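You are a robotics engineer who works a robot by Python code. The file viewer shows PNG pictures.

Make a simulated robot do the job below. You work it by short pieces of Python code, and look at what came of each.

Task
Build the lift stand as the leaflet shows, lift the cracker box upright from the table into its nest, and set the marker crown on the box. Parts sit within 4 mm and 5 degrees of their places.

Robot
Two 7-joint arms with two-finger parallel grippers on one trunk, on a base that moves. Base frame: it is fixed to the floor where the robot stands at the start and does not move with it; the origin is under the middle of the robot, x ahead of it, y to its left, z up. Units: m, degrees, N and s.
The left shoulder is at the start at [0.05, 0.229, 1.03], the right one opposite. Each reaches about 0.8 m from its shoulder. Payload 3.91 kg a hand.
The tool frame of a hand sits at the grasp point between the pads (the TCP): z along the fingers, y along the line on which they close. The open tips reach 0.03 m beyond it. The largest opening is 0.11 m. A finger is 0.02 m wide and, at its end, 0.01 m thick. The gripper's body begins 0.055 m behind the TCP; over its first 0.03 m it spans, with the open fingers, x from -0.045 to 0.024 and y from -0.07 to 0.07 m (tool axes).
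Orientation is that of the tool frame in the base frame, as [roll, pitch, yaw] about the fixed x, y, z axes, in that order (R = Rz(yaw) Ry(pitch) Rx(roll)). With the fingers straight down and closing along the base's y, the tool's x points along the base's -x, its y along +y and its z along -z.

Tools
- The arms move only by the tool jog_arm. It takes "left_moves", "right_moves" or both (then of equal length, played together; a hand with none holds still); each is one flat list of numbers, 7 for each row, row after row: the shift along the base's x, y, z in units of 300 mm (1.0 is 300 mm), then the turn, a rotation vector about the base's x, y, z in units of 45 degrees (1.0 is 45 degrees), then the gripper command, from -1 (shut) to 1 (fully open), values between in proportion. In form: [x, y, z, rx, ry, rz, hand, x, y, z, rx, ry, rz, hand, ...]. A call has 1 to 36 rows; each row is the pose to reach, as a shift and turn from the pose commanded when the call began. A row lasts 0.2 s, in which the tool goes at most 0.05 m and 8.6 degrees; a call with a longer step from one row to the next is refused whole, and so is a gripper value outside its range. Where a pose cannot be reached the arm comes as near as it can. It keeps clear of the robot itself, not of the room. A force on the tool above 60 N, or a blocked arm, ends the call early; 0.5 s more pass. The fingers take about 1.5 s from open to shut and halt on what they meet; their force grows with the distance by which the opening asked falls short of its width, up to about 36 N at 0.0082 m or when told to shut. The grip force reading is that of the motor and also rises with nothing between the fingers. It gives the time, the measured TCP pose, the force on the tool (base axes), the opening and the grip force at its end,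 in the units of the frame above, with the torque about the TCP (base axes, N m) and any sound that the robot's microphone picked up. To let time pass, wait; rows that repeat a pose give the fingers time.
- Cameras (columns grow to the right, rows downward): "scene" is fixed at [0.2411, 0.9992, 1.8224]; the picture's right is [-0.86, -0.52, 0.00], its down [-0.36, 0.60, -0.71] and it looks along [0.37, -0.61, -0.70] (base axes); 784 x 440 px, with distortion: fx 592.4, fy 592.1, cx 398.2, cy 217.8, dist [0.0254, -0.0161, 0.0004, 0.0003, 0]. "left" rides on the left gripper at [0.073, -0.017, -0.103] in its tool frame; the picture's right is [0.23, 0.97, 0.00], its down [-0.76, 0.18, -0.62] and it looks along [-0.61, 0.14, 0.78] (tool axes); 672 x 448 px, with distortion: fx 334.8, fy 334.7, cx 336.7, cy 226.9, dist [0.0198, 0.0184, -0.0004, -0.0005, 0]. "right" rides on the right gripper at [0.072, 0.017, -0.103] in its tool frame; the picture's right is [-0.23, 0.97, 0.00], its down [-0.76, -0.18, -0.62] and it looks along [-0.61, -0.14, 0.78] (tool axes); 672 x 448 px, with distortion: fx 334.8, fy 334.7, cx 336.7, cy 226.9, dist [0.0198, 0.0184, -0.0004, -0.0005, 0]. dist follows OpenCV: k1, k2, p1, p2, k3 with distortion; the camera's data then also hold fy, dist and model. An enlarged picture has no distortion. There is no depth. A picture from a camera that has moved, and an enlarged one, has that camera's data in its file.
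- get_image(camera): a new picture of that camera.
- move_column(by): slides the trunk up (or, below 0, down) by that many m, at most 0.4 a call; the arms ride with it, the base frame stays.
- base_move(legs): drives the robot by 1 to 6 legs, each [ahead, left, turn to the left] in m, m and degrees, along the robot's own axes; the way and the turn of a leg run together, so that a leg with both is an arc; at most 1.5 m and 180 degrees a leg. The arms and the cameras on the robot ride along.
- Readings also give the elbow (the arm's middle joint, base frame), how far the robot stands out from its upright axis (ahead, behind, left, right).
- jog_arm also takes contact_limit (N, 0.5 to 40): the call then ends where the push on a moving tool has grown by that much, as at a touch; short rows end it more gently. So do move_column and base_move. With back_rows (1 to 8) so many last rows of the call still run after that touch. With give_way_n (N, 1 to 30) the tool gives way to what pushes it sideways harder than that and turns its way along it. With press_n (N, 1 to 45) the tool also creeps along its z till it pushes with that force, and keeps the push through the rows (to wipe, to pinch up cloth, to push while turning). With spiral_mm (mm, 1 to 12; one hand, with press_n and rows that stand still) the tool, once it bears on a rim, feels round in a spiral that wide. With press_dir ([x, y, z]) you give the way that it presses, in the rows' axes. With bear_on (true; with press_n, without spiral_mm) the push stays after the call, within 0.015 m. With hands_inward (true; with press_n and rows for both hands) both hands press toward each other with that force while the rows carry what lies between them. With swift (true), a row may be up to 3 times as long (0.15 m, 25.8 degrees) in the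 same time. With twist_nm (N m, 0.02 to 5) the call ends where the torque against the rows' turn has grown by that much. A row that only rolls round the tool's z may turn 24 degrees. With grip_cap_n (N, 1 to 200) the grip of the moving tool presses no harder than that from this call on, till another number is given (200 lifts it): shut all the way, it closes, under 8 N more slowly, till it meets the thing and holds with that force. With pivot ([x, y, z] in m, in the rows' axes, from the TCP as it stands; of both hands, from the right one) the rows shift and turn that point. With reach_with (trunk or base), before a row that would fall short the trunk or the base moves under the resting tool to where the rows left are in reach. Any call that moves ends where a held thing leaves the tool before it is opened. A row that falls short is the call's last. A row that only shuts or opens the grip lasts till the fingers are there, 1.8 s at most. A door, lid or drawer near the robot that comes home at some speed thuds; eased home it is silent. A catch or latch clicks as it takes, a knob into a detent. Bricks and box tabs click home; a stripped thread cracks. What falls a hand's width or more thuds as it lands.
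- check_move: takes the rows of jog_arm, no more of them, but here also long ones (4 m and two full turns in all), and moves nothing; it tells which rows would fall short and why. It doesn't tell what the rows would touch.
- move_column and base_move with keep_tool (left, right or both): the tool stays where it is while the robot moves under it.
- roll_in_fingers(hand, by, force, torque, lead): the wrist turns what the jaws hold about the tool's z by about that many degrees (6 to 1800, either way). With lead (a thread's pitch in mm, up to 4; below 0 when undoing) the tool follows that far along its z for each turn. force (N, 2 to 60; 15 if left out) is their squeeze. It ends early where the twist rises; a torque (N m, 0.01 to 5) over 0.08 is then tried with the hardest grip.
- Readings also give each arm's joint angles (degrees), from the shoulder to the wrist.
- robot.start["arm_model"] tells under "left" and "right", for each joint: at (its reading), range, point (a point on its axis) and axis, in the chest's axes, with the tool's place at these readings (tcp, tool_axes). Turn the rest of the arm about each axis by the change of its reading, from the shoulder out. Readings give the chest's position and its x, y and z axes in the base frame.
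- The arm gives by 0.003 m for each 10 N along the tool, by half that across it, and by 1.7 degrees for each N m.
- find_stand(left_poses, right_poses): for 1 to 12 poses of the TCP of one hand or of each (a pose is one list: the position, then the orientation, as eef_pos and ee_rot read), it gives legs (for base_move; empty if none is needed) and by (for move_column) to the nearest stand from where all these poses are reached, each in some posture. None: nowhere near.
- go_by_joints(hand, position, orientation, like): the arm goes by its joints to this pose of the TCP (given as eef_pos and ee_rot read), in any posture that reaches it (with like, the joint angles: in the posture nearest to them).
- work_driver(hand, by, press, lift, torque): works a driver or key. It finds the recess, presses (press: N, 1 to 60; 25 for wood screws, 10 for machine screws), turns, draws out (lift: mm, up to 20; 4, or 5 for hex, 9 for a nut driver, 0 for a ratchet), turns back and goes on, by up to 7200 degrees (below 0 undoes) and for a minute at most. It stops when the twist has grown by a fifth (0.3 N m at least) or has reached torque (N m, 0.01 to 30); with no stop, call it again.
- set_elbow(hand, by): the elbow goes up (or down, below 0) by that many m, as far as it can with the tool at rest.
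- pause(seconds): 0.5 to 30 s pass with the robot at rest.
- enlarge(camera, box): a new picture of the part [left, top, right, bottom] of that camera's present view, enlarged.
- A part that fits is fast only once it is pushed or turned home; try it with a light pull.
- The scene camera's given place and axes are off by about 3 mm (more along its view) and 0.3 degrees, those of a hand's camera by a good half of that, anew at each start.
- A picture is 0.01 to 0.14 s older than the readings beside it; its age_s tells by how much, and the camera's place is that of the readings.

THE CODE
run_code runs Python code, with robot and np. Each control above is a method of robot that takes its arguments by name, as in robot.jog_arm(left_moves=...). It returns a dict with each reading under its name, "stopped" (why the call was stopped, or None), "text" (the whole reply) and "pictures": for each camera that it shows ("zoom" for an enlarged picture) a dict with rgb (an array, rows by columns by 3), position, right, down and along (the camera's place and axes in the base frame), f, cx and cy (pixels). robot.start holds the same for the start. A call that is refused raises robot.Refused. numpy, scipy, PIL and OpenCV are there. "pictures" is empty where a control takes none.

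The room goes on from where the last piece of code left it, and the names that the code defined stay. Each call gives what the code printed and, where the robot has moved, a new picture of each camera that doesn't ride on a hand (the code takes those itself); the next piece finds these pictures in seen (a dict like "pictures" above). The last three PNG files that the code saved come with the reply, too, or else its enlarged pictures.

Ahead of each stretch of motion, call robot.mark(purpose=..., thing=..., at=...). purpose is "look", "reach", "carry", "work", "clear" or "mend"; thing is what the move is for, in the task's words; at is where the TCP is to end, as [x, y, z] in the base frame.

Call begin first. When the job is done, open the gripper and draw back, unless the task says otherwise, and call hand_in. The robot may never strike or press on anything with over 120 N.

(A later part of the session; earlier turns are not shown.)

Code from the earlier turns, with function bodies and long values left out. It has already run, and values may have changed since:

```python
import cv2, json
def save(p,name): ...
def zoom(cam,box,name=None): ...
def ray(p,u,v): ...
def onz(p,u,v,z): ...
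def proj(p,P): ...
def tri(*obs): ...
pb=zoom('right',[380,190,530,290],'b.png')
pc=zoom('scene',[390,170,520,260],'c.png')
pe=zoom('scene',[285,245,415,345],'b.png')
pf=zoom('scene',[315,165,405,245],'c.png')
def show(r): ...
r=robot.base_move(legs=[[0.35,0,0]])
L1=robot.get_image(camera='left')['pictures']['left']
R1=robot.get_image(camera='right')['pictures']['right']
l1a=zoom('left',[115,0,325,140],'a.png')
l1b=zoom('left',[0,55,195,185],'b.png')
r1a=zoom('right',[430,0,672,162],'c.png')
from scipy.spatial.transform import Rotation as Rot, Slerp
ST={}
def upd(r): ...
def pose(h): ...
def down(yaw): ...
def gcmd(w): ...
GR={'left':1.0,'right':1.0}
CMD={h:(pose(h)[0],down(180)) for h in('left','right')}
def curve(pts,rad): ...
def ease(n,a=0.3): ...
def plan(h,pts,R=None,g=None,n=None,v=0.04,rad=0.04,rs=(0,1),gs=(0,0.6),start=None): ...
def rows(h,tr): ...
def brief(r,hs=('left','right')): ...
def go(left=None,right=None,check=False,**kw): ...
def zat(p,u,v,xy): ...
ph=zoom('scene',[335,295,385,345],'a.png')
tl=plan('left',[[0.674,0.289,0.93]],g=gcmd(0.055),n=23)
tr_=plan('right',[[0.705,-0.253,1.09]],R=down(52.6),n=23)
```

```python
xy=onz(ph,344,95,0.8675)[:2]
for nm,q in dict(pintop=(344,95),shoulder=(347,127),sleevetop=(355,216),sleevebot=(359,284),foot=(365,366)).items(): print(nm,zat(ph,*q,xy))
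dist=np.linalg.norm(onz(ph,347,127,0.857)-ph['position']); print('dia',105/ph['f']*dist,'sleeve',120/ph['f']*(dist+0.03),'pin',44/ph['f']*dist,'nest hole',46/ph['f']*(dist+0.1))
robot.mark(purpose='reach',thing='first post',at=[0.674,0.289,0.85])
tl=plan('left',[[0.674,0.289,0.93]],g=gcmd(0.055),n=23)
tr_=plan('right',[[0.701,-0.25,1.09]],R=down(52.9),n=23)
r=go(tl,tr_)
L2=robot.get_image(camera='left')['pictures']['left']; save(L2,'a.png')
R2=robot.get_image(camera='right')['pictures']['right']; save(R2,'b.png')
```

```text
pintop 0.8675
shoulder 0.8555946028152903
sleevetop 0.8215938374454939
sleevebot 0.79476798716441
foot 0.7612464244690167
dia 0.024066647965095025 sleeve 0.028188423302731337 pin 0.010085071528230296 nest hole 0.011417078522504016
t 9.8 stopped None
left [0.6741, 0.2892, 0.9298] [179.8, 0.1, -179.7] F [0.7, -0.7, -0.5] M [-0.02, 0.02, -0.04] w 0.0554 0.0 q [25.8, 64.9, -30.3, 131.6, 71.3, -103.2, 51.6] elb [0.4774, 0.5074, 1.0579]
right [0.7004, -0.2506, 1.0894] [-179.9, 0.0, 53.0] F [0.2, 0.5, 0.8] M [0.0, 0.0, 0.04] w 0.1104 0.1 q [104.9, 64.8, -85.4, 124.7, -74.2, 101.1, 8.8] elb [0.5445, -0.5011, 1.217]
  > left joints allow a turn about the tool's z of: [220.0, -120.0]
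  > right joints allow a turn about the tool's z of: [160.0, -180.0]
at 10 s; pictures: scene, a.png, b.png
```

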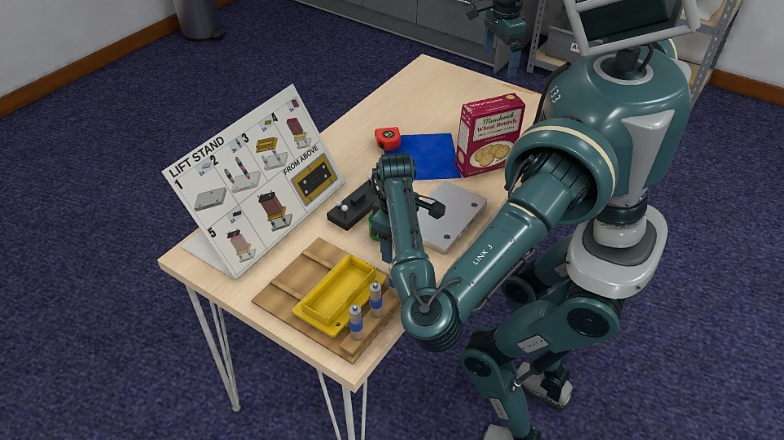

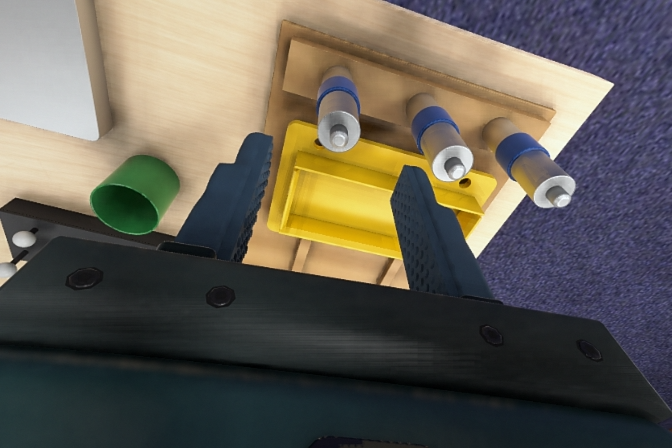

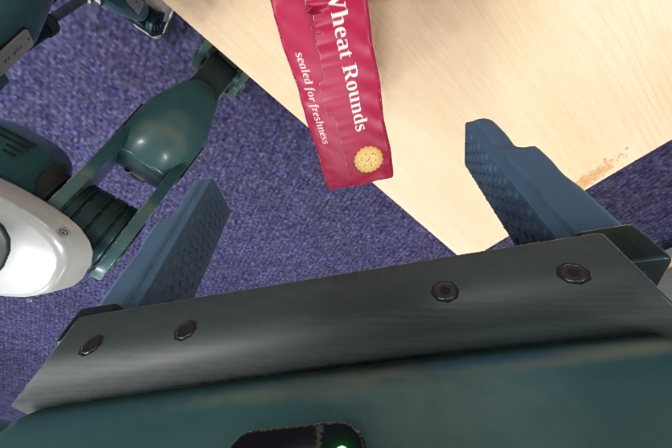

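```python
l2a=zoom('left',[275,60,425,180],'a.png')
l2b=zoom('left',[410,95,590,225],'b.png')
l2c=zoom('left',[265,130,505,290],'c.png')
```

```text
at 10 s; pictures: a.png, b.png, c.png
```

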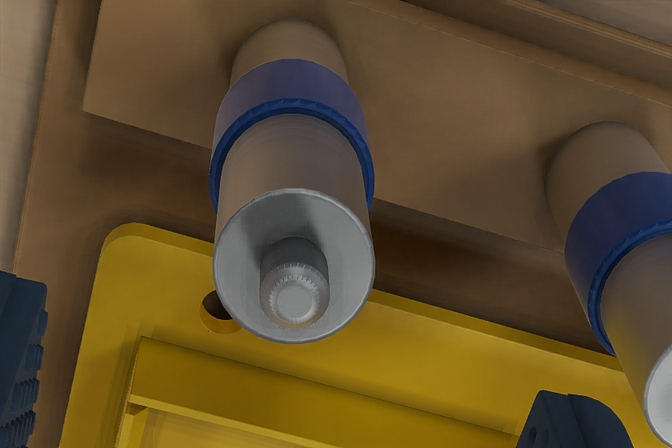

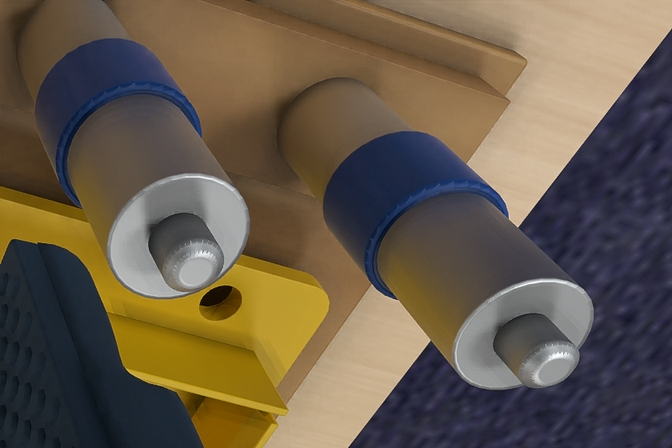

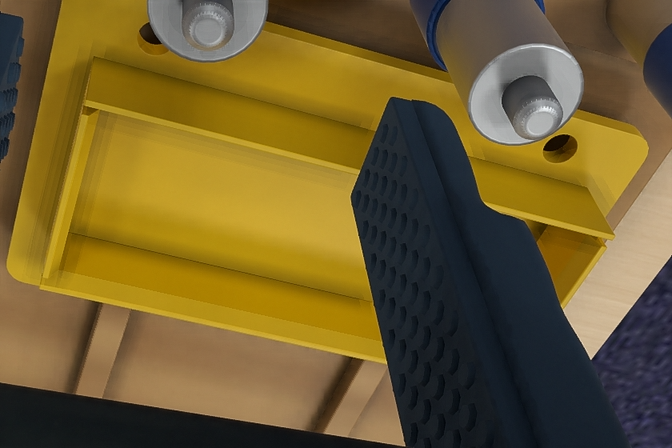

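```python
for nm,a,b in [('A',(l2a,294,300),(l1a,64,58)),('B',(l2b,195,272),(l1a,316,135)),('C',(l2b,553,371),(l1a,550,207))]:
    print(nm,tri(a,b))
for nm,a,b in [('Ash',(l2a,294,265),(l1a,80,50)),('Bsh',(l2b,178,236),(l1a,326,128)),('Csh',(l2b,523,334),(l1a,553,198))]:
    print(nm,tri(a,b), onz(*a,0.856))
print('nest hole L',tri((l2b,220,302),(l1a,553,274)))
print('nest hole R',tri((l2a,221,312),(l1a,198,168)))
print('wall top front right',tri((l2c,84,106),(l1a,122,211)))
print('wall top front left',tri((l2c,614,238),(l1a,583,340)))
print('wall top back right',tri((l2c,40,289),(l1a,129,390)))
print('wall foot front right',tri((l2c,93,57),(l1a,153,187)))
print('floor back right',tri((l2c,73,234),(l1a,168,360)))
print('table corner',tri((L2,614,84),(L1,375,12)))
```

```text
A (array([0.6732, 0.2908, 0.8699]), [0.0002, 0.0002])
B (array([0.6772, 0.3596, 0.8694]), [0.0, 0.0])
C (array([0.6811, 0.4288, 0.8685]), [0.0001, 0.0001])
Ash (array([0.6725, 0.2907, 0.8596]), [0.0002, 0.0002]) [0.6738 0.2911 0.856 ]
Bsh (array([0.6769, 0.3595, 0.8583]), [0.0003, 0.0003]) [0.6776 0.3607 0.856 ]
Csh (array([0.6807, 0.4286, 0.8579]), [0.0002, 0.0002]) [0.6814 0.4303 0.856 ]
nest hole L (array([0.7318, 0.4255, 0.7657]), [0.0001, 0.0001])
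nest hole R (array([0.7244, 0.2873, 0.7663]), [0.0003, 0.0003])
wall top front right (array([0.7366, 0.2704, 0.7951]), [0.0005, 0.0005])
wall top front left (array([0.7457, 0.4426, 0.7923]), [0.0003, 0.0003])
wall top back right (array([0.8067, 0.2668, 0.7955]), [0.0006, 0.0006])
wall foot front right (array([0.7348, 0.2703, 0.7668]), [0.0002, 0.0002])
floor back right (array([0.8006, 0.2739, 0.7717]), [0.0013, 0.0013])
table corner (array([0.6307, 0.514 , 0.7398]), [0.0007, 0.0007])
at 10 s; pictures: none, as the robot has not moved
```

```python
ZG=0.827
robot.mark(purpose='reach',thing='first post',at=[0.6730,0.2905,ZG])
t=plan('left',[[0.6730,0.2905,0.89],[0.6730,0.2905,ZG]],g=gcmd(0.046),n=6,rad=0.02)
t+=[(t[-1][0],t[-1][1],-1.0)]
r=go(t)
L3=robot.get_image(camera='left')['pictures']['left']; save(L3,'a.png')
t=plan('left',[[0.6730,0.2905,0.885],[0.649,-0.067,0.885]],rad=0.03,n=16)
go(t,check=True)
```

```text
t 12.1 stopped None
left [0.6729, 0.2914, 0.8266] [180.0, 0.0, -179.8] F [-0.1, 0.2, 0.7] M [0.02, 0.04, 0.0] w 0.027 35.6 q [15.2, 62.1, -37.7, 123.6, 56.6, -89.3, 46.7] elb [0.4543, 0.4981, 1.0273]
  > left joints allow a turn about the tool's z of: [220.0, -150.0]
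16 rows: every row is in reach
at 12 s; pictures: scene, a.png
```

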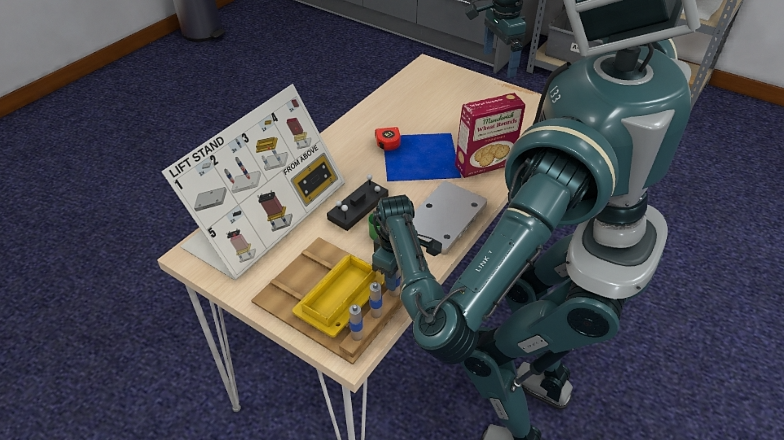

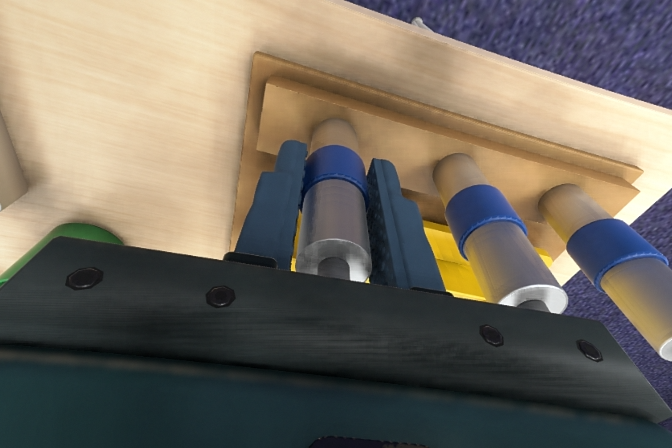

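```python
l3a=zoom('left',[260,105,410,290])
robot.mark(purpose='carry',thing='first post',at=[0.649,-0.067,0.825])
t=plan('left',[[0.6730,0.2905,0.885],[0.649,-0.067,0.885]],rad=0.03,n=16)
r=go(t)
L4=robot.get_image(camera='left')['pictures']['left']; save(L4,'a.png')
l4a=zoom('left',[270,70,400,170],'b.png')
save(l3a,'c.png')
```

```text
t 15.7 stopped None
left [0.6491, -0.0674, 0.885] [180.0, 0.1, -179.8] F [0.5, 0.1, -1.5] M [-0.04, 0.0, 0.01] w 0.027 35.7 q [59.4, 3.4, -83.1, 105.6, 61.2, -101.9, 97.2] elb [0.6676, 0.2275, 1.0206]
  > left joints allow a turn about the tool's z of: [270.0, -80.0]
at 16 s; pictures: scene, a.png, b.png, c.png
```

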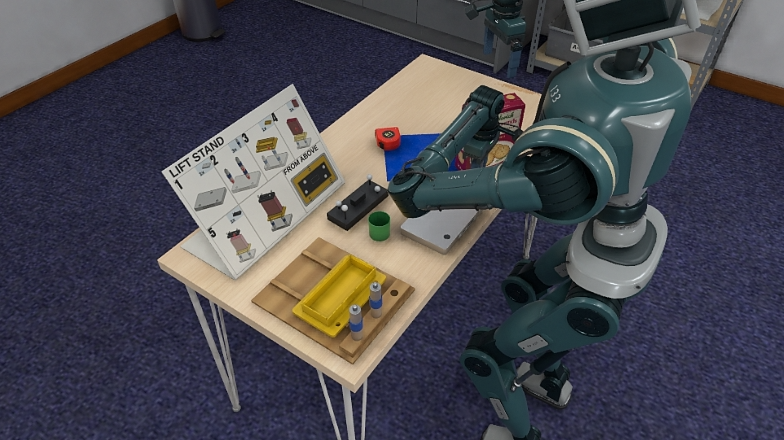

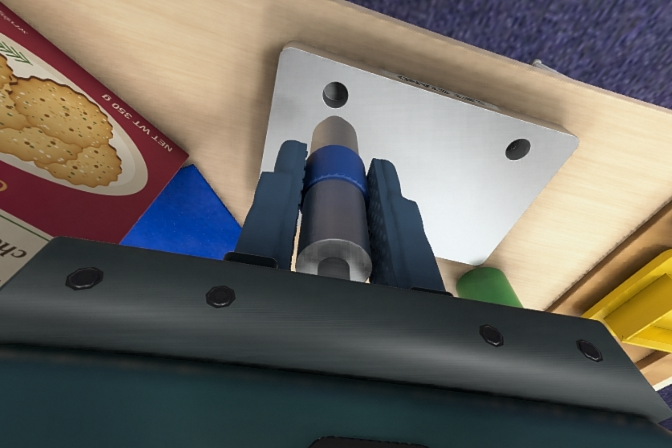

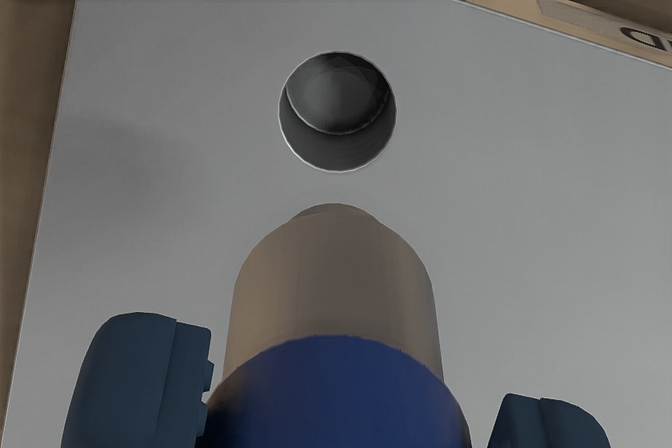

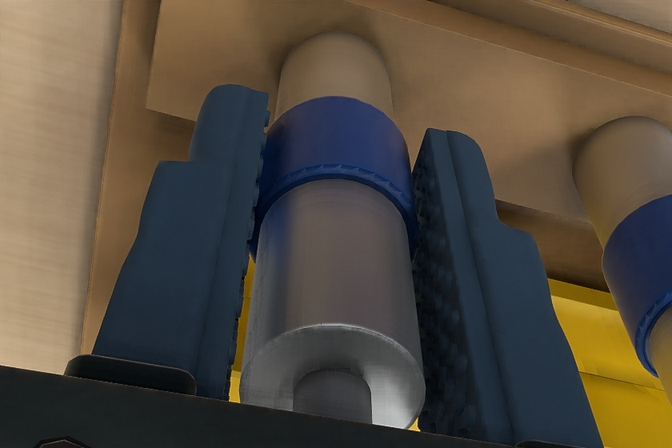

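```python
def fitc(P):
    P=np.array(P)[:,:2]; A=np.c_[2*P,np.ones(len(P))]; s=np.linalg.lstsq(A,(P**2).sum(1),rcond=None)[0]
    return s[:2],np.sqrt(s[2]+s[:2]@s[:2])
def hole(p,u,v,z,thr=None):
    g=cv2.GaussianBlur(p['rgb'].mean(2).astype(np.float32),(0,0),1.0)
    thr=thr or 0.5*(g[v,u]+np.percentile(g,70))
    n,lab=cv2.connectedComponents((g<thr).astype(np.uint8))
    m=(lab==lab[v,u]).astype(np.uint8); c=max(cv2.findContours(m,cv2.RETR_EXTERNAL,cv2.CHAIN_APPROX_NONE)[0],key=len)
    c=cv2.convexHull(c)[:,0]
    return fitc([onz(p,*q,z) for q in c])
l4b=zoom('left',[470,115,570,182],'a.png')
for z in (0.758,0.76,0.762):
    print(z,fitc([onz(l4a,*q,z) for q in [(278,111),(396,111),(337,51),(337,171),(295,69),(379,153)]]))
print('tri w/ earlier right view',tri((l4a,337,111),(pb,247,307)))
pz=ST['left_eef_pos'][2]
for dz in (0.062,0.064,0.066,0.068):
    print(dz,'foot',fitc([onz(l4a,*q,pz-dz) for q in [(233,288),(250,250),(290,221),(380,222),(420,256),(434,292)]]),
      'peg',fitc([onz(l4a,*q,pz-dz-0.014) for q in [(292,219),(310,208),(335,203),(360,208),(378,221)]]))
l4c=zoom('left',[280,215,400,295],'b.png')
l4d=zoom('left',[300,100,372,148],'c.png')
```

```text
0.758 (array([ 0.6465, -0.0679]), np.float64(0.008740468050476515))
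0.76 (array([ 0.6459, -0.0681]), np.float64(0.008664760228457488))
0.762 (array([ 0.6453, -0.0682]), np.float64(0.00858905240644664))
tri w/ earlier right view (array([ 0.6469, -0.0666,  0.7555]), [0.0013, 0.0013])
0.062 foot (array([ 0.649 , -0.0676]), np.float64(0.011932689810738353)) peg (array([ 0.6488, -0.0675]), np.float64(0.007537327369972173))
0.064 foot (array([ 0.6499, -0.0674]), np.float64(0.01207654381687081)) peg (array([ 0.6496, -0.0674]), np.float64(0.007621122004471744))
0.066 foot (array([ 0.6508, -0.0672]), np.float64(0.012220397823047133)) peg (array([ 0.6504, -0.0672]), np.float64(0.007704916639031851))
0.068 foot (array([ 0.6516, -0.067 ]), np.float64(0.012364251829169266)) peg (array([ 0.6512, -0.067 ]), np.float64(0.007788711273347636))
at 16 s; pictures: a.png, b.png, c.png
```

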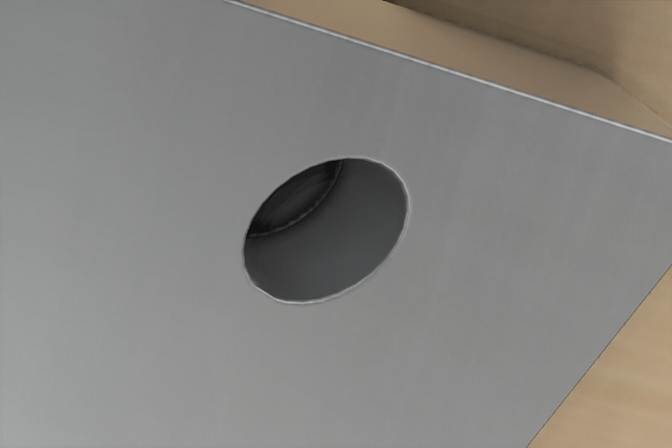

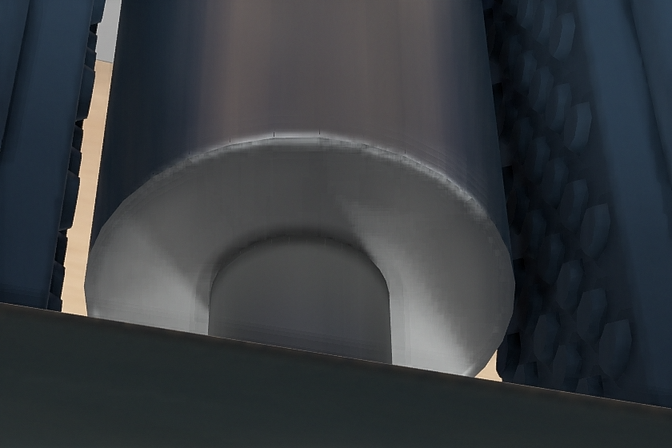

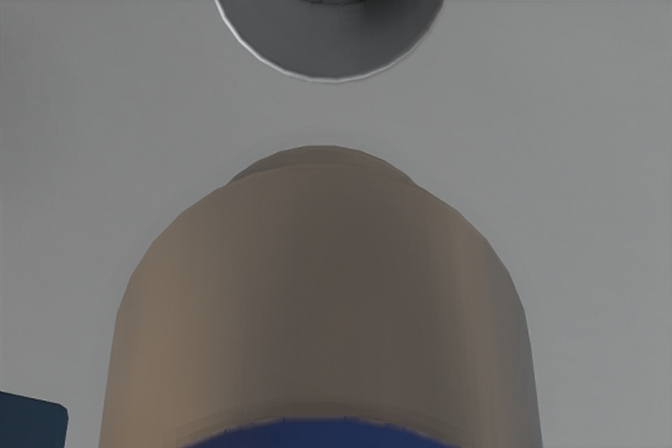

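```python
for z in (0.756,0.758,0.76,0.762):
    a=onz(l4a,337,111,z); b=onz(l4b,326,230,z); print(z,a,b,np.linalg.norm(a-b))
t=plan('left',[[0.6457,-0.0678,0.86],[0.6457,-0.0678,0.845]],n=4,rad=0.01)
r=go(t)
l5a=zoom('left',[295,90,375,143],'a.png')
```

```text
0.756 [ 0.6469 -0.0679  0.756 ] [0.6548 0.074  0.756 ] 0.1420768696902973
0.758 [ 0.6463 -0.068   0.758 ] [0.6542 0.0726 0.758 ] 0.14085680211030333
0.76 [ 0.6457 -0.0681  0.76  ] [0.6535 0.0713 0.76  ] 0.1396367345303094
0.762 [ 0.6451 -0.0683  0.762 ] [0.6528 0.0699 0.762 ] 0.13841666695031535
t 16.9 stopped None
left [0.6461, -0.0674, 0.8442] [180.0, 0.1, -179.8] F [-0.1, -0.3, -2.2] M [0.0, -0.01, 0.0] w 0.027 35.9 q [56.8, 4.1, -87.4, 103.0, 57.5, -97.0, 96.1] elb [0.6608, 0.2304, 1.0084]
  > left joints allow a turn about the tool's z of: [280.0, -90.0]
at 17 s; pictures: scene, a.png
```

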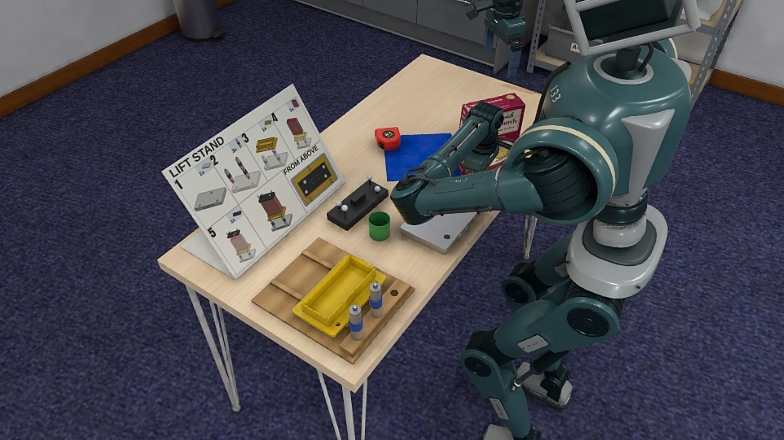

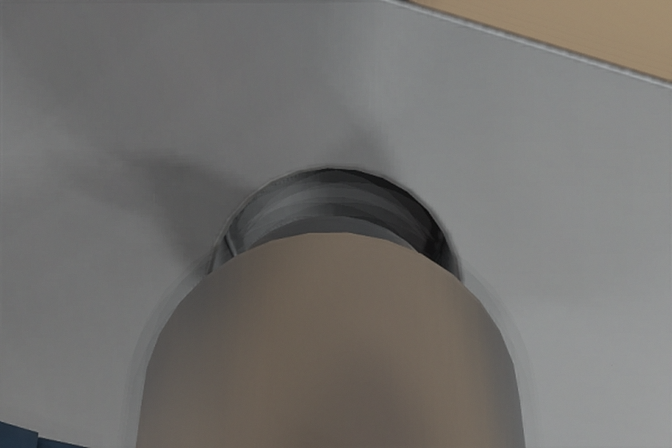

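```python
ZP=0.7595
hc=fitc([onz(l5a,*q,ZP) for q in [(208,272),(235,213),(285,178),(335,168),(385,178),(435,218),(462,280)]])
pz=ST['left_eef_pos'][2]
fc=fitc([onz(l5a,*q,pz-0.063) for q in [(145,380),(175,310),(240,256),(330,232),(420,254),(480,302),(517,375)]])
print(hc,fc,hc[0]-fc[0])
```

```text
(array([ 0.6468, -0.0689]), np.float64(0.00884586016051326)) (array([ 0.6461, -0.0692]), np.float64(0.01191327881216764)) [0.0007 0.0002]
at 17 s; pictures: none, as the robot has not moved
```

```python
def line(h,p,n,g=None,R=None):
    p0,R0=CMD[h]; p=np.array(p,float); R=R0 if R is None else R; rv=(R*R0.inv()).as_rotvec()
    return [(p0+(p-p0)*(k+1)/n,Rot.from_rotvec(rv*(k+1)/n)*R0,GR[h] if g is None else g) for k in range(n)]
t=line('left',[0.6462,-0.0677,0.841],1)
t+=[(np.array([0.6462,-0.0677,z]),t[0][1],-1.0) for z in np.linspace(0.837,0.818,6)]
r=go(t,contact_limit=7)
l6a=zoom('left',[270,80,400,170],'a.png')
```

```text
t 18.9 stopped stopped in row 7 (left hand): the force on the tool changed by as much as was asked; the commanded pose now lies on the row's line, as far along as the tool got
left [0.6463, -0.0666, 0.8242] [180.0, 0.0, -179.8] F [-0.9, -0.3, 0.8] M [0.04, 0.04, -0.04] w 0.027 36.1 q [55.1, 4.3, -88.9, 101.0, 55.4, -94.7, 94.9] elb [0.6565, 0.2337, 1.0021]
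  > left joints allow a turn about the tool's z of: [280.0, -100.0]
  > stopped in row 7 (left hand): the force on the tool changed by as much as was asked; the commanded pose now lies on the row's line, as far along as the tool got
at 19 s; pictures: scene, a.png
```

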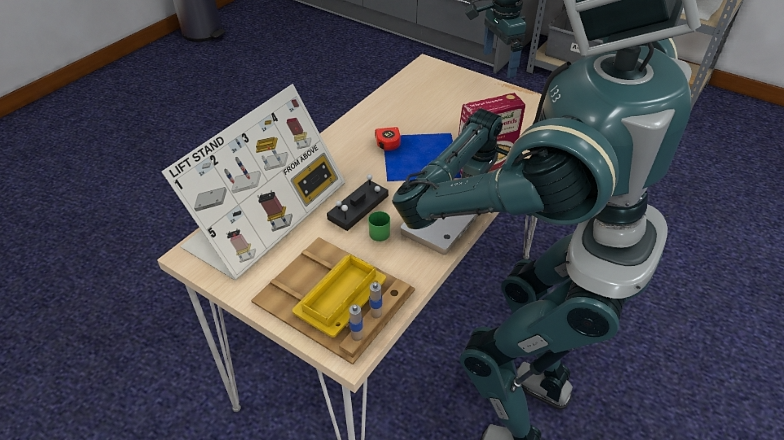

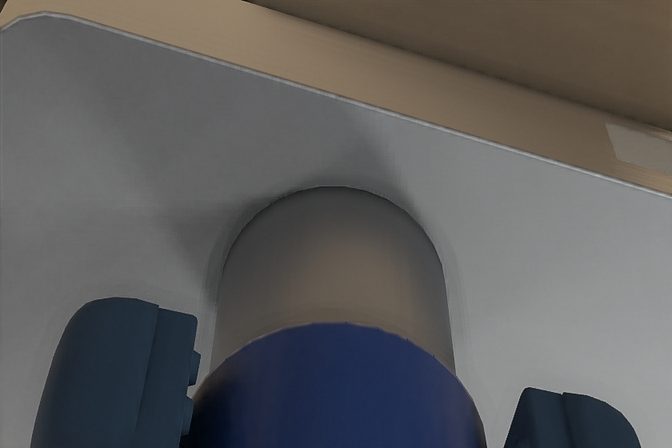

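```python
def hold(h,g,n=1):
    return [(CMD[h][0],CMD[h][1],g)]*n
def seq(h,first,pts,**kw):
    g0=GR[h]; GR[h]=first[-1][2]
    t=first+plan(h,pts,start=(first[-1][0],first[-1][1]),**kw); GR[h]=g0; return t
HA=np.array([0.6463,-0.0675])
p=CMD['left'][0]
robot.mark(purpose='clear',thing='first post',at=[p[0],p[1],0.915])
r=go(seq('left',hold('left',gcmd(0.048)),[[p[0],p[1],0.915]],n=4))
L7=robot.get_image(camera='left')['pictures']['left']; save(L7,'a.png')
l7=zoom('left',[250,30,610,270],'b.png')
```

```text
t 20.8 stopped None
left [0.6461, -0.0678, 0.9123] [180.0, 0.0, -179.8] F [0.8, 0.0, 1.1] M [0.0, -0.03, 0.0] w 0.0479 0.0 q [68.0, 3.3, -85.6, 107.6, 69.7, -99.3, 101.8] elb [0.6878, 0.2265, 1.0641]
  > left joints allow a turn about the tool's z of: [270.0, -80.0]
at 21 s; pictures: scene, a.png, b.png
```

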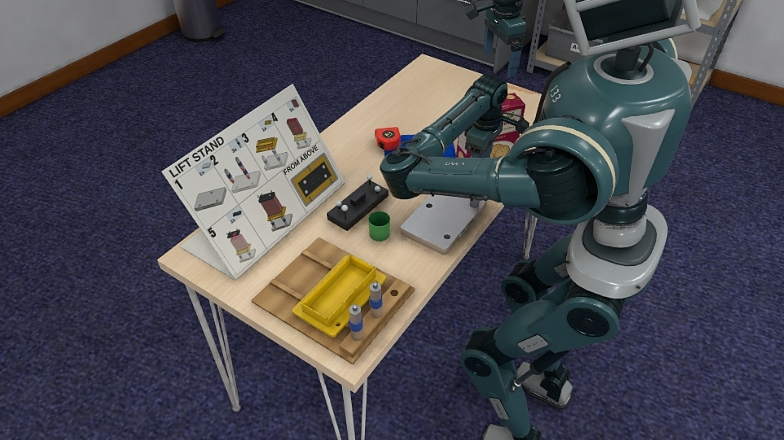

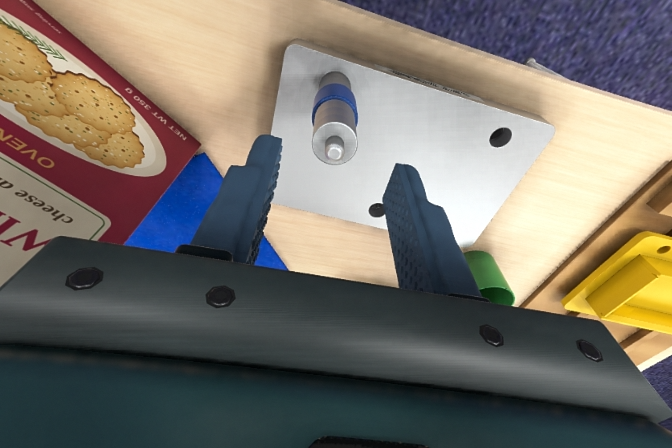

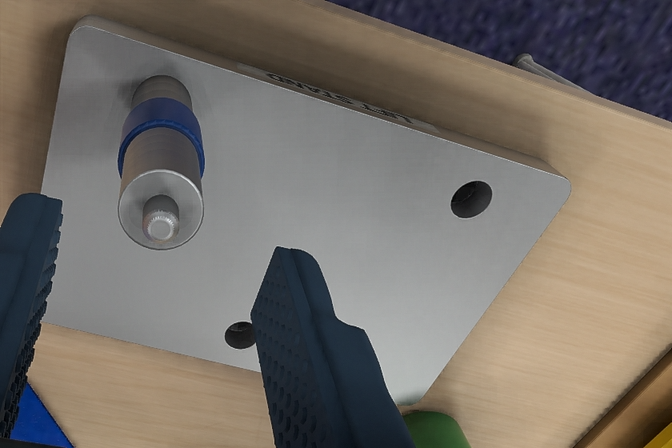

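```python
l7b=zoom('left',[347,190,407,230],'a.png')
for z in (0.7595,): print('LF',onz(l7,471,199,z),'far',onz(l7,241,335,z),'pin',onz(l7,161,228,0.866),'sh',onz(l7,161,209,0.855))
print(tri((l7,241,335),(r1a,69,28)))
CMD['left']=(np.array([0.6463,-0.0674,0.9125]),down(180))
PB=[0.6768,0.3593]
robot.mark(purpose='reach',thing='second post',at=PB+[ZG])
t=plan('left',[PB+[0.925],PB+[ZG]],rad=0.025,n=17)
t+=[(t[-1][0],t[-1][1],-1.0)]
print(np.array([x[0] for x in t])[-9:])
go(t,check=True)
```

```text
LF [0.6541 0.0696 0.7595] far [ 0.7459 -0.0052  0.7595] pin [ 0.6468 -0.0688  0.866 ] sh [ 0.6465 -0.0689  0.855 ]
(array([ 0.748 , -0.0033,  0.7564]), [0.0009, 0.0009])
[[0.6693 0.2548 0.9219]
 [0.6724 0.2981 0.9232]
 [0.6755 0.3413 0.9239]
 [0.6768 0.3593 0.895 ]
 [0.6768 0.3593 0.8653]
 [0.6768 0.3593 0.844 ]
 [0.6768 0.3593 0.8313]
 [0.6768 0.3593 0.827 ]
 [0.6768 0.3593 0.827 ]]
18 rows: every row is in reach
at 21 s; pictures: scene, a.png
```

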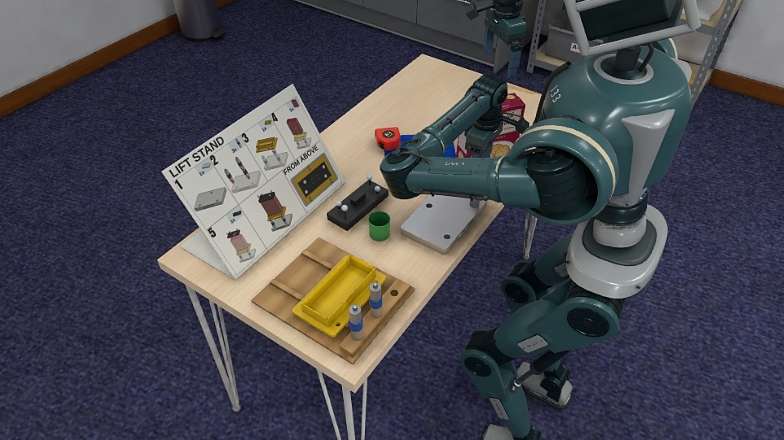

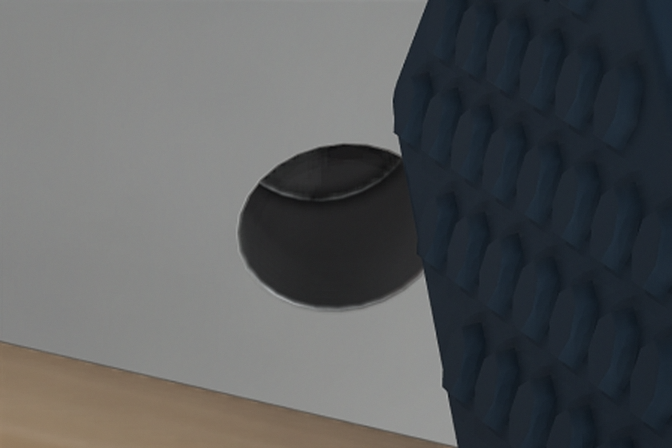

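```python
def timing(c,s,vmax,acc):
    ss=np.linspace(0,s[-1],400); P=np.stack([np.interp(ss,s,c[:,i]) for i in range(3)],1); ds=ss[1]
    T=np.gradient(P,ds,axis=0); from scipy.ndimage import gaussian_filter1d as gf
    k=np.linalg.norm(gf(np.gradient(T,ds,axis=0),3,axis=0),axis=1)
    v=np.minimum(vmax,np.sqrt(acc/(k+1e-6))); v[0]=v[-1]=0
    for i in range(1,400): v[i]=min(v[i],np.sqrt(v[i-1]**2+2*acc*ds))
    for i in range(398,-1,-1): v[i]=min(v[i],np.sqrt(v[i+1]**2+2*0.7*acc*ds))
    tt=np.r_[0,np.cumsum(2*ds/(v[1:]+v[:-1]))]
    return ss,tt
def plan(h,pts,R=None,g=None,n=None,v=0.22,acc=0.35,rad=0.04,rs=(0,1),gs=(0,0.6),start=None):
    p0,R0=start or CMD[h]; R=R0 if R is None else R; g0=GR[h]; g=g0 if g is None else g
    c,s=curve([p0]+list(pts),rad); rv=(R*R0.inv()).as_rotvec(); ang=np.degrees(np.linalg.norm(rv))
    ss,tt=timing(c,s,v,acc)
    if n is None: n=int(max(2,np.ceil(tt[-1]/0.2),np.ceil(ang/8.2/0.8/(rs[1]-rs[0]))))
    out=[]; eu=np.r_[0,ease(200,0.2)]
    for k in range(n):
        f=(k+1)/n; x=np.interp(f*tt[-1],tt,ss)
        p=np.array([np.interp(x,s,c[:,i]) for i in range(3)])
        fr=np.interp(np.clip((f-rs[0])/(rs[1]-rs[0]),0,1),np.linspace(0,1,201),eu); fg=np.clip((f-gs[0])/(gs[1]-gs[0]),0,1)
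        out.append((p,Rot.from_rotvec(rv*fr)*R0,g0+(g-g0)*fg))
    return out
t=plan('left',[PB+[0.945],PB+[ZG]],rad=0.045)
t+=[(t[-1][0],t[-1][1],-1.0)]
print(len(t),np.array([x[0] for x in t])[-10:])
r=go(t)
L8=robot.get_image(camera='left')['pictures']['left']; save(L8,'a.png')
l8a=zoom('left',[270,70,400,170],'b.png')
```

```text
19 [[0.6713 0.2824 0.9391]
 [0.6737 0.3161 0.9417]
 [0.6754 0.3404 0.938 ]
 [0.6765 0.3544 0.9244]
 [0.6768 0.3593 0.8987]
 [0.6768 0.3593 0.8675]
 [0.6768 0.3593 0.845 ]
 [0.6768 0.3593 0.8315]
 [0.6768 0.3593 0.827 ]
 [0.6768 0.3593 0.827 ]]
t 25.4 stopped None
left [0.6765, 0.3591, 0.8288] [179.9, 0.0, -179.8] F [0.4, 0.9, 0.6] M [0.07, -0.02, 0.02] w 0.027 36.2 q [56.0, 80.1, -85.4, 118.9, 69.8, -67.9, 42.6] elb [0.4632, 0.532, 1.1379]
  > left joints allow a turn about the tool's z of: [210.0, -130.0]
at 25 s; pictures: scene, a.png, b.png
```

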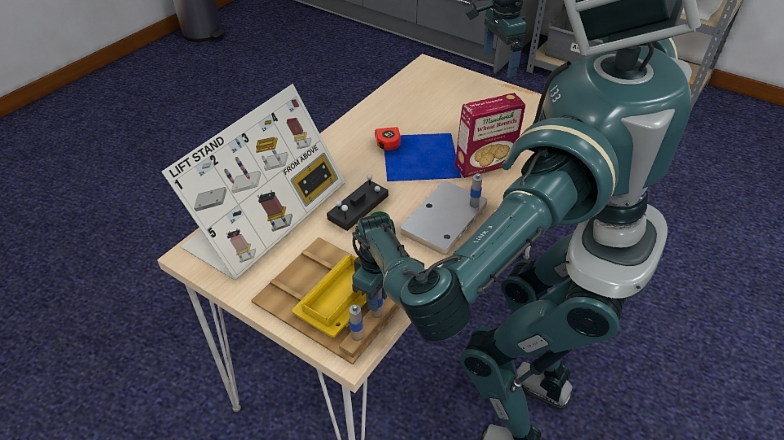

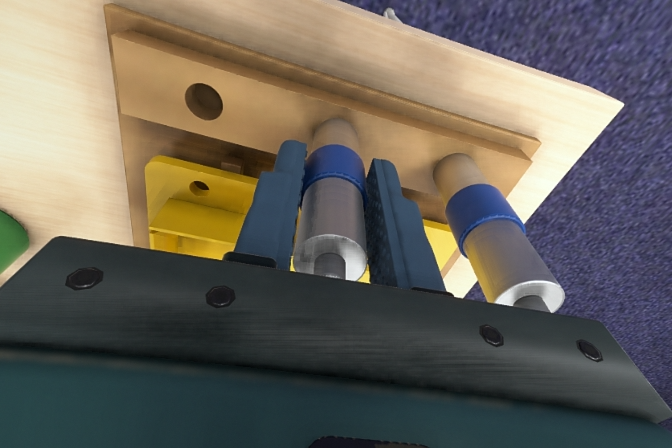

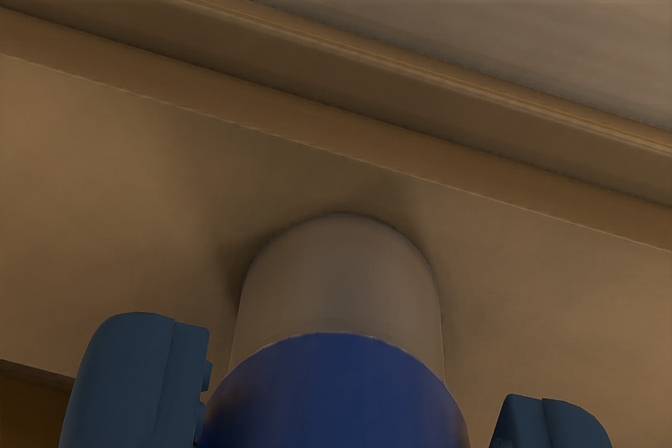

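```python
CMD['left']=(np.array([0.6766,0.3592,0.8285]),down(180))
robot.mark(purpose='carry',thing='second post',at=[0.746,-0.004,0.825])
t=plan('left',[[0.6766,0.3592,0.905],[0.746,-0.004,0.895],[0.746,-0.004,0.865]],rad=[0.04,0.03])
print(len(t))
r=go(t)
L9=robot.get_image(camera='left')['pictures']['left']; save(L9,'a.png')
l9a=zoom('left',[270,70,400,170],'b.png')
```

```text
16
t 28.9 stopped None
left [0.7465, -0.0033, 0.8654] [180.0, 0.0, -179.8] F [0.4, -0.1, -0.7] M [-0.01, 0.03, -0.01] w 0.0269 36.4 q [65.6, 14.7, -84.4, 96.6, 66.5, -91.7, 80.4] elb [0.679, 0.2886, 1.0543]
  > left joints allow a turn about the tool's z of: [250.0, -110.0]
at 29 s; pictures: scene, a.png, b.png
```

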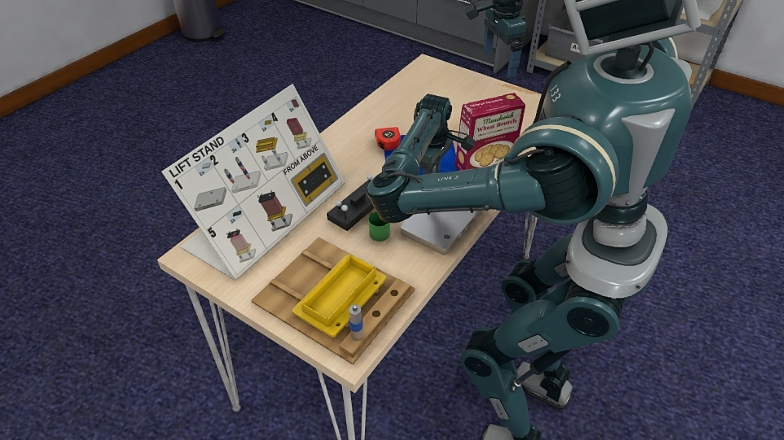

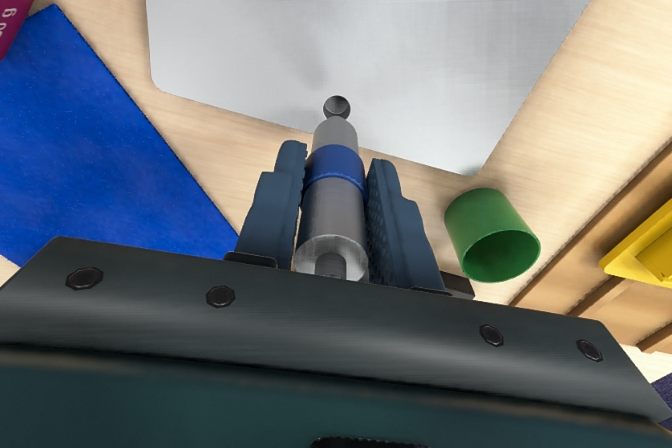

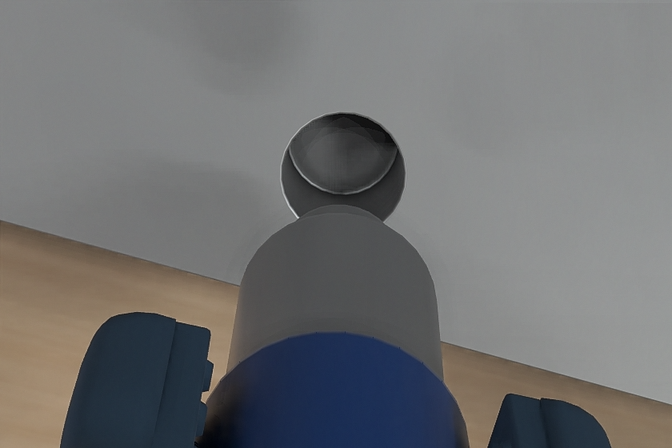

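```python
l9c=zoom('left',[280,215,400,295],'a.png')
pz=ST['left_eef_pos'][2]
hc=fitc([onz(l9a,*q,ZP) for q in [(281,176),(299,131),(342,112),(387,131),(405,176),(386,219),(297,217)]])
print('hole',hc)
for dz in (0.063,0.064,0.065):
  print(dz,fitc([onz(l9a,*q,pz-dz) for q in [(240,288),(256,252),(296,221),(340,212),(383,223),(422,258),(436,295)]]),
   'peg',fitc([onz(l9a,*q,pz-dz-0.014) for q in [(297,220),(315,209),(340,205),(362,210),(382,222)]]))
print('A top',fitc([onz(l4c,*q,0.885+0.0315) for q in [(85,285),(130,200),(190,157),(290,132),(400,155),(480,207),(514,290),(480,370)]]))
```

```text
hole (array([ 0.7449, -0.0035]), np.float64(0.008620641870689595))
0.063 (array([ 0.7457, -0.004 ]), np.float64(0.011588380725905036)) peg (array([ 0.7462, -0.0038]), np.float64(0.00781381431194334))
0.064 (array([ 0.7461, -0.0039]), np.float64(0.011657813803938996)) peg (array([ 0.7466, -0.0037]), np.float64(0.007857008420839048))
0.065 (array([ 0.7466, -0.0038]), np.float64(0.011727246881952213)) peg (array([ 0.747 , -0.0037]), np.float64(0.007900202529724037))
A top (array([ 0.6488, -0.0673]), np.float64(0.011695536393274569))
at 29 s; pictures: a.png
```

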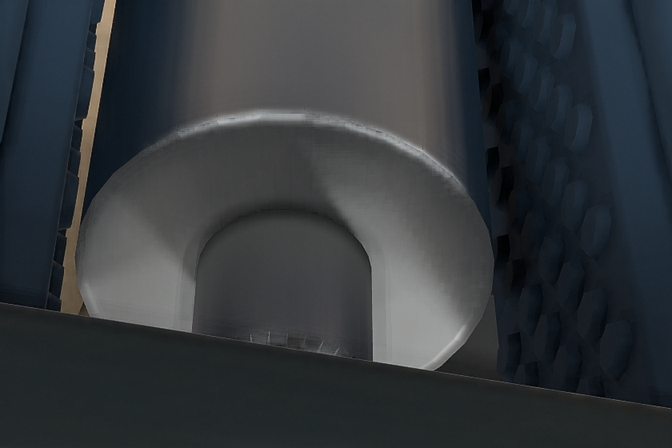

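```python
p=CMD['left'][0]+np.array([-0.0013,0.0003,0])
t=[(np.array([p[0],p[1],z]),down(180),-1.0) for z in [0.853,0.844,0.839,0.835,0.831,0.827,0.823,0.819]]
r=go(t,contact_limit=7)
l10=zoom('left',[270,80,400,170],'a.png')
```

```text
t 31.6 stopped stopped in row 8 (left hand): the force on the tool changed by as much as was asked; the commanded pose now lies on the row's line, as far along as the tool got
left [0.745, -0.0047, 0.8274] [180.0, 0.0, -179.8] F [-1.0, 0.6, 1.0] M [0.04, 0.01, -0.01] w 0.0269 36.2 q [63.0, 14.3, -87.6, 93.7, 63.6, -87.3, 79.4] elb [0.6702, 0.2887, 1.038]
  > left joints allow a turn about the tool's z of: [250.0, -120.0]
  > stopped in row 8 (left hand): the force on the tool changed by as much as was asked; the commanded pose now lies on the row's line, as far along as the tool got
at 32 s; pictures: scene, a.png
```

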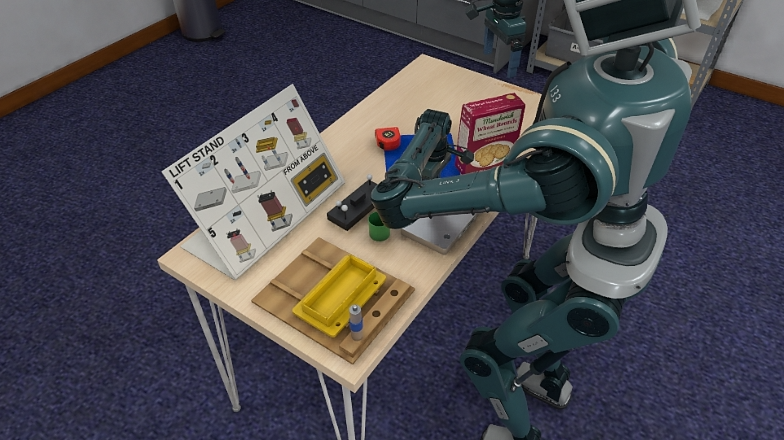

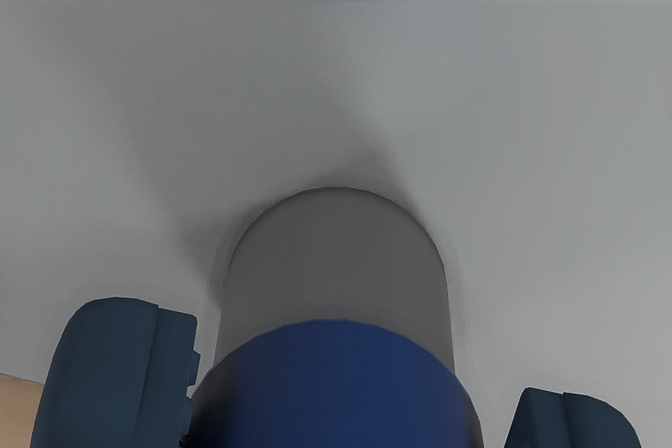

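```python
HB=np.array([0.745,-0.004])
CMD['left']=(np.array([0.7452,-0.0038,0.8268]),down(180))
p=CMD['left'][0]
robot.mark(purpose='clear',thing='second post',at=[p[0],p[1],0.915])
r=go(seq('left',hold('left',gcmd(0.048)),[[p[0],p[1],0.915]],n=4))
L11=robot.get_image(camera='left')['pictures']['left']; save(L11,'a.png')
l11=zoom('left',[280,80,400,190])
CMD['left']=(0.5*(CMD['left'][0]+pose('left')[0]),down(180))
PC=[0.6807,0.4286]
robot.mark(purpose='reach',thing='third post',at=PC+[ZG])
t=plan('left',[PC+[0.945],PC+[ZG]],rad=0.045)
t+=[(t[-1][0],t[-1][1],-1.0)]
r=go(t)
L12=robot.get_image(camera='left')['pictures']['left']; save(L12,'b.png')
```

```text
t 33.2 stopped None
left [0.745, -0.0034, 0.9151] [180.0, 0.0, -179.9] F [0.1, 0.2, -0.3] M [0.02, 0.0, 0.0] w 0.048 0.0 q [69.6, 14.8, -80.7, 100.0, 71.1, -97.0, 82.4] elb [0.6838, 0.2947, 1.0723]
  > left joints allow a turn about the tool's z of: [250.0, -100.0]
t 37.8 stopped None
left [0.6807, 0.4302, 0.8273] [179.9, 0.0, -179.8] F [0.1, 0.8, 0.0] M [0.03, 0.03, 0.0] w 0.0269 36.2 q [49.2, 85.6, -78.4, 110.5, 75.9, -64.1, 27.8] elb [0.4304, 0.536, 1.1518]
  > left joints allow a turn about the tool's z of: [200.0, -140.0]
at 38 s; pictures: scene, a.png, b.png
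```

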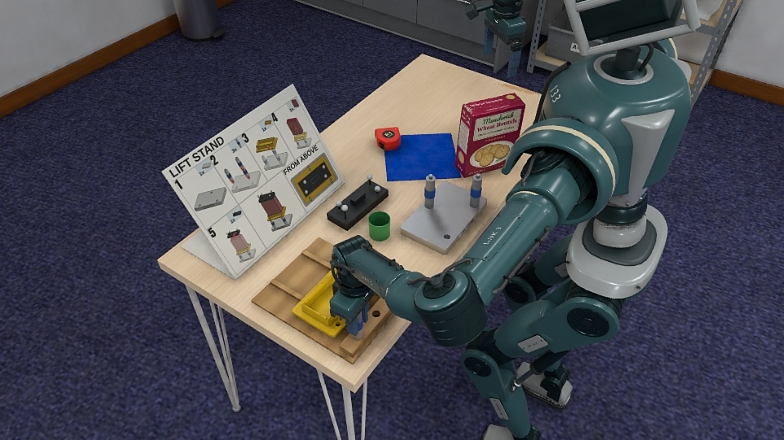

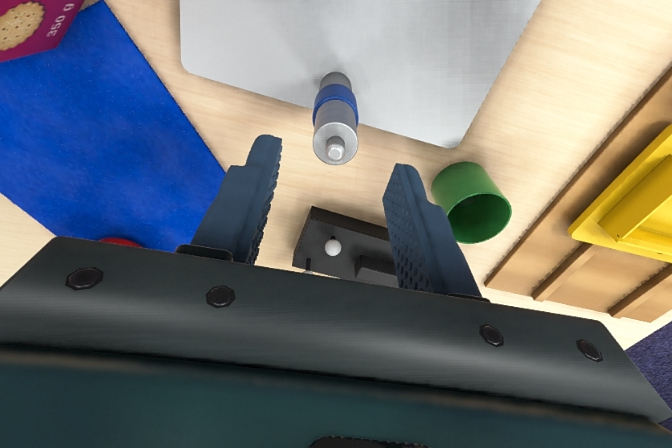

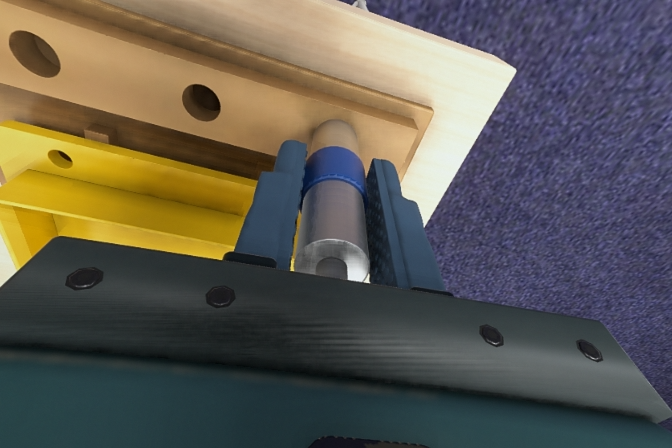

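```python
CMD['left']=(np.array([0.6807,0.4291,0.827]),down(180))
robot.mark(purpose='carry',thing='third post',at=[0.654,0.0718,0.825])
t=plan('left',[[0.6807,0.4291,0.905],[0.654,0.0718,0.895],[0.654,0.0718,0.862]],rad=[0.04,0.03])
r=go(t)
L13=robot.get_image(camera='left')['pictures']['left']; save(L13,'a.png')
l13=zoom('left',[270,70,400,170],'b.png')
```

```text
t 41.4 stopped None
left [0.6541, 0.0724, 0.8621] [180.0, 0.0, -179.8] F [0.0, 0.8, -1.3] M [0.01, 0.01, -0.01] w 0.027 36.2 q [58.1, 30.8, -84.5, 123.2, 61.0, -95.3, 89.7] elb [0.6352, 0.3706, 1.0356]
  > left joints allow a turn about the tool's z of: [270.0, -90.0]
at 41 s; pictures: scene, a.png, b.png
```

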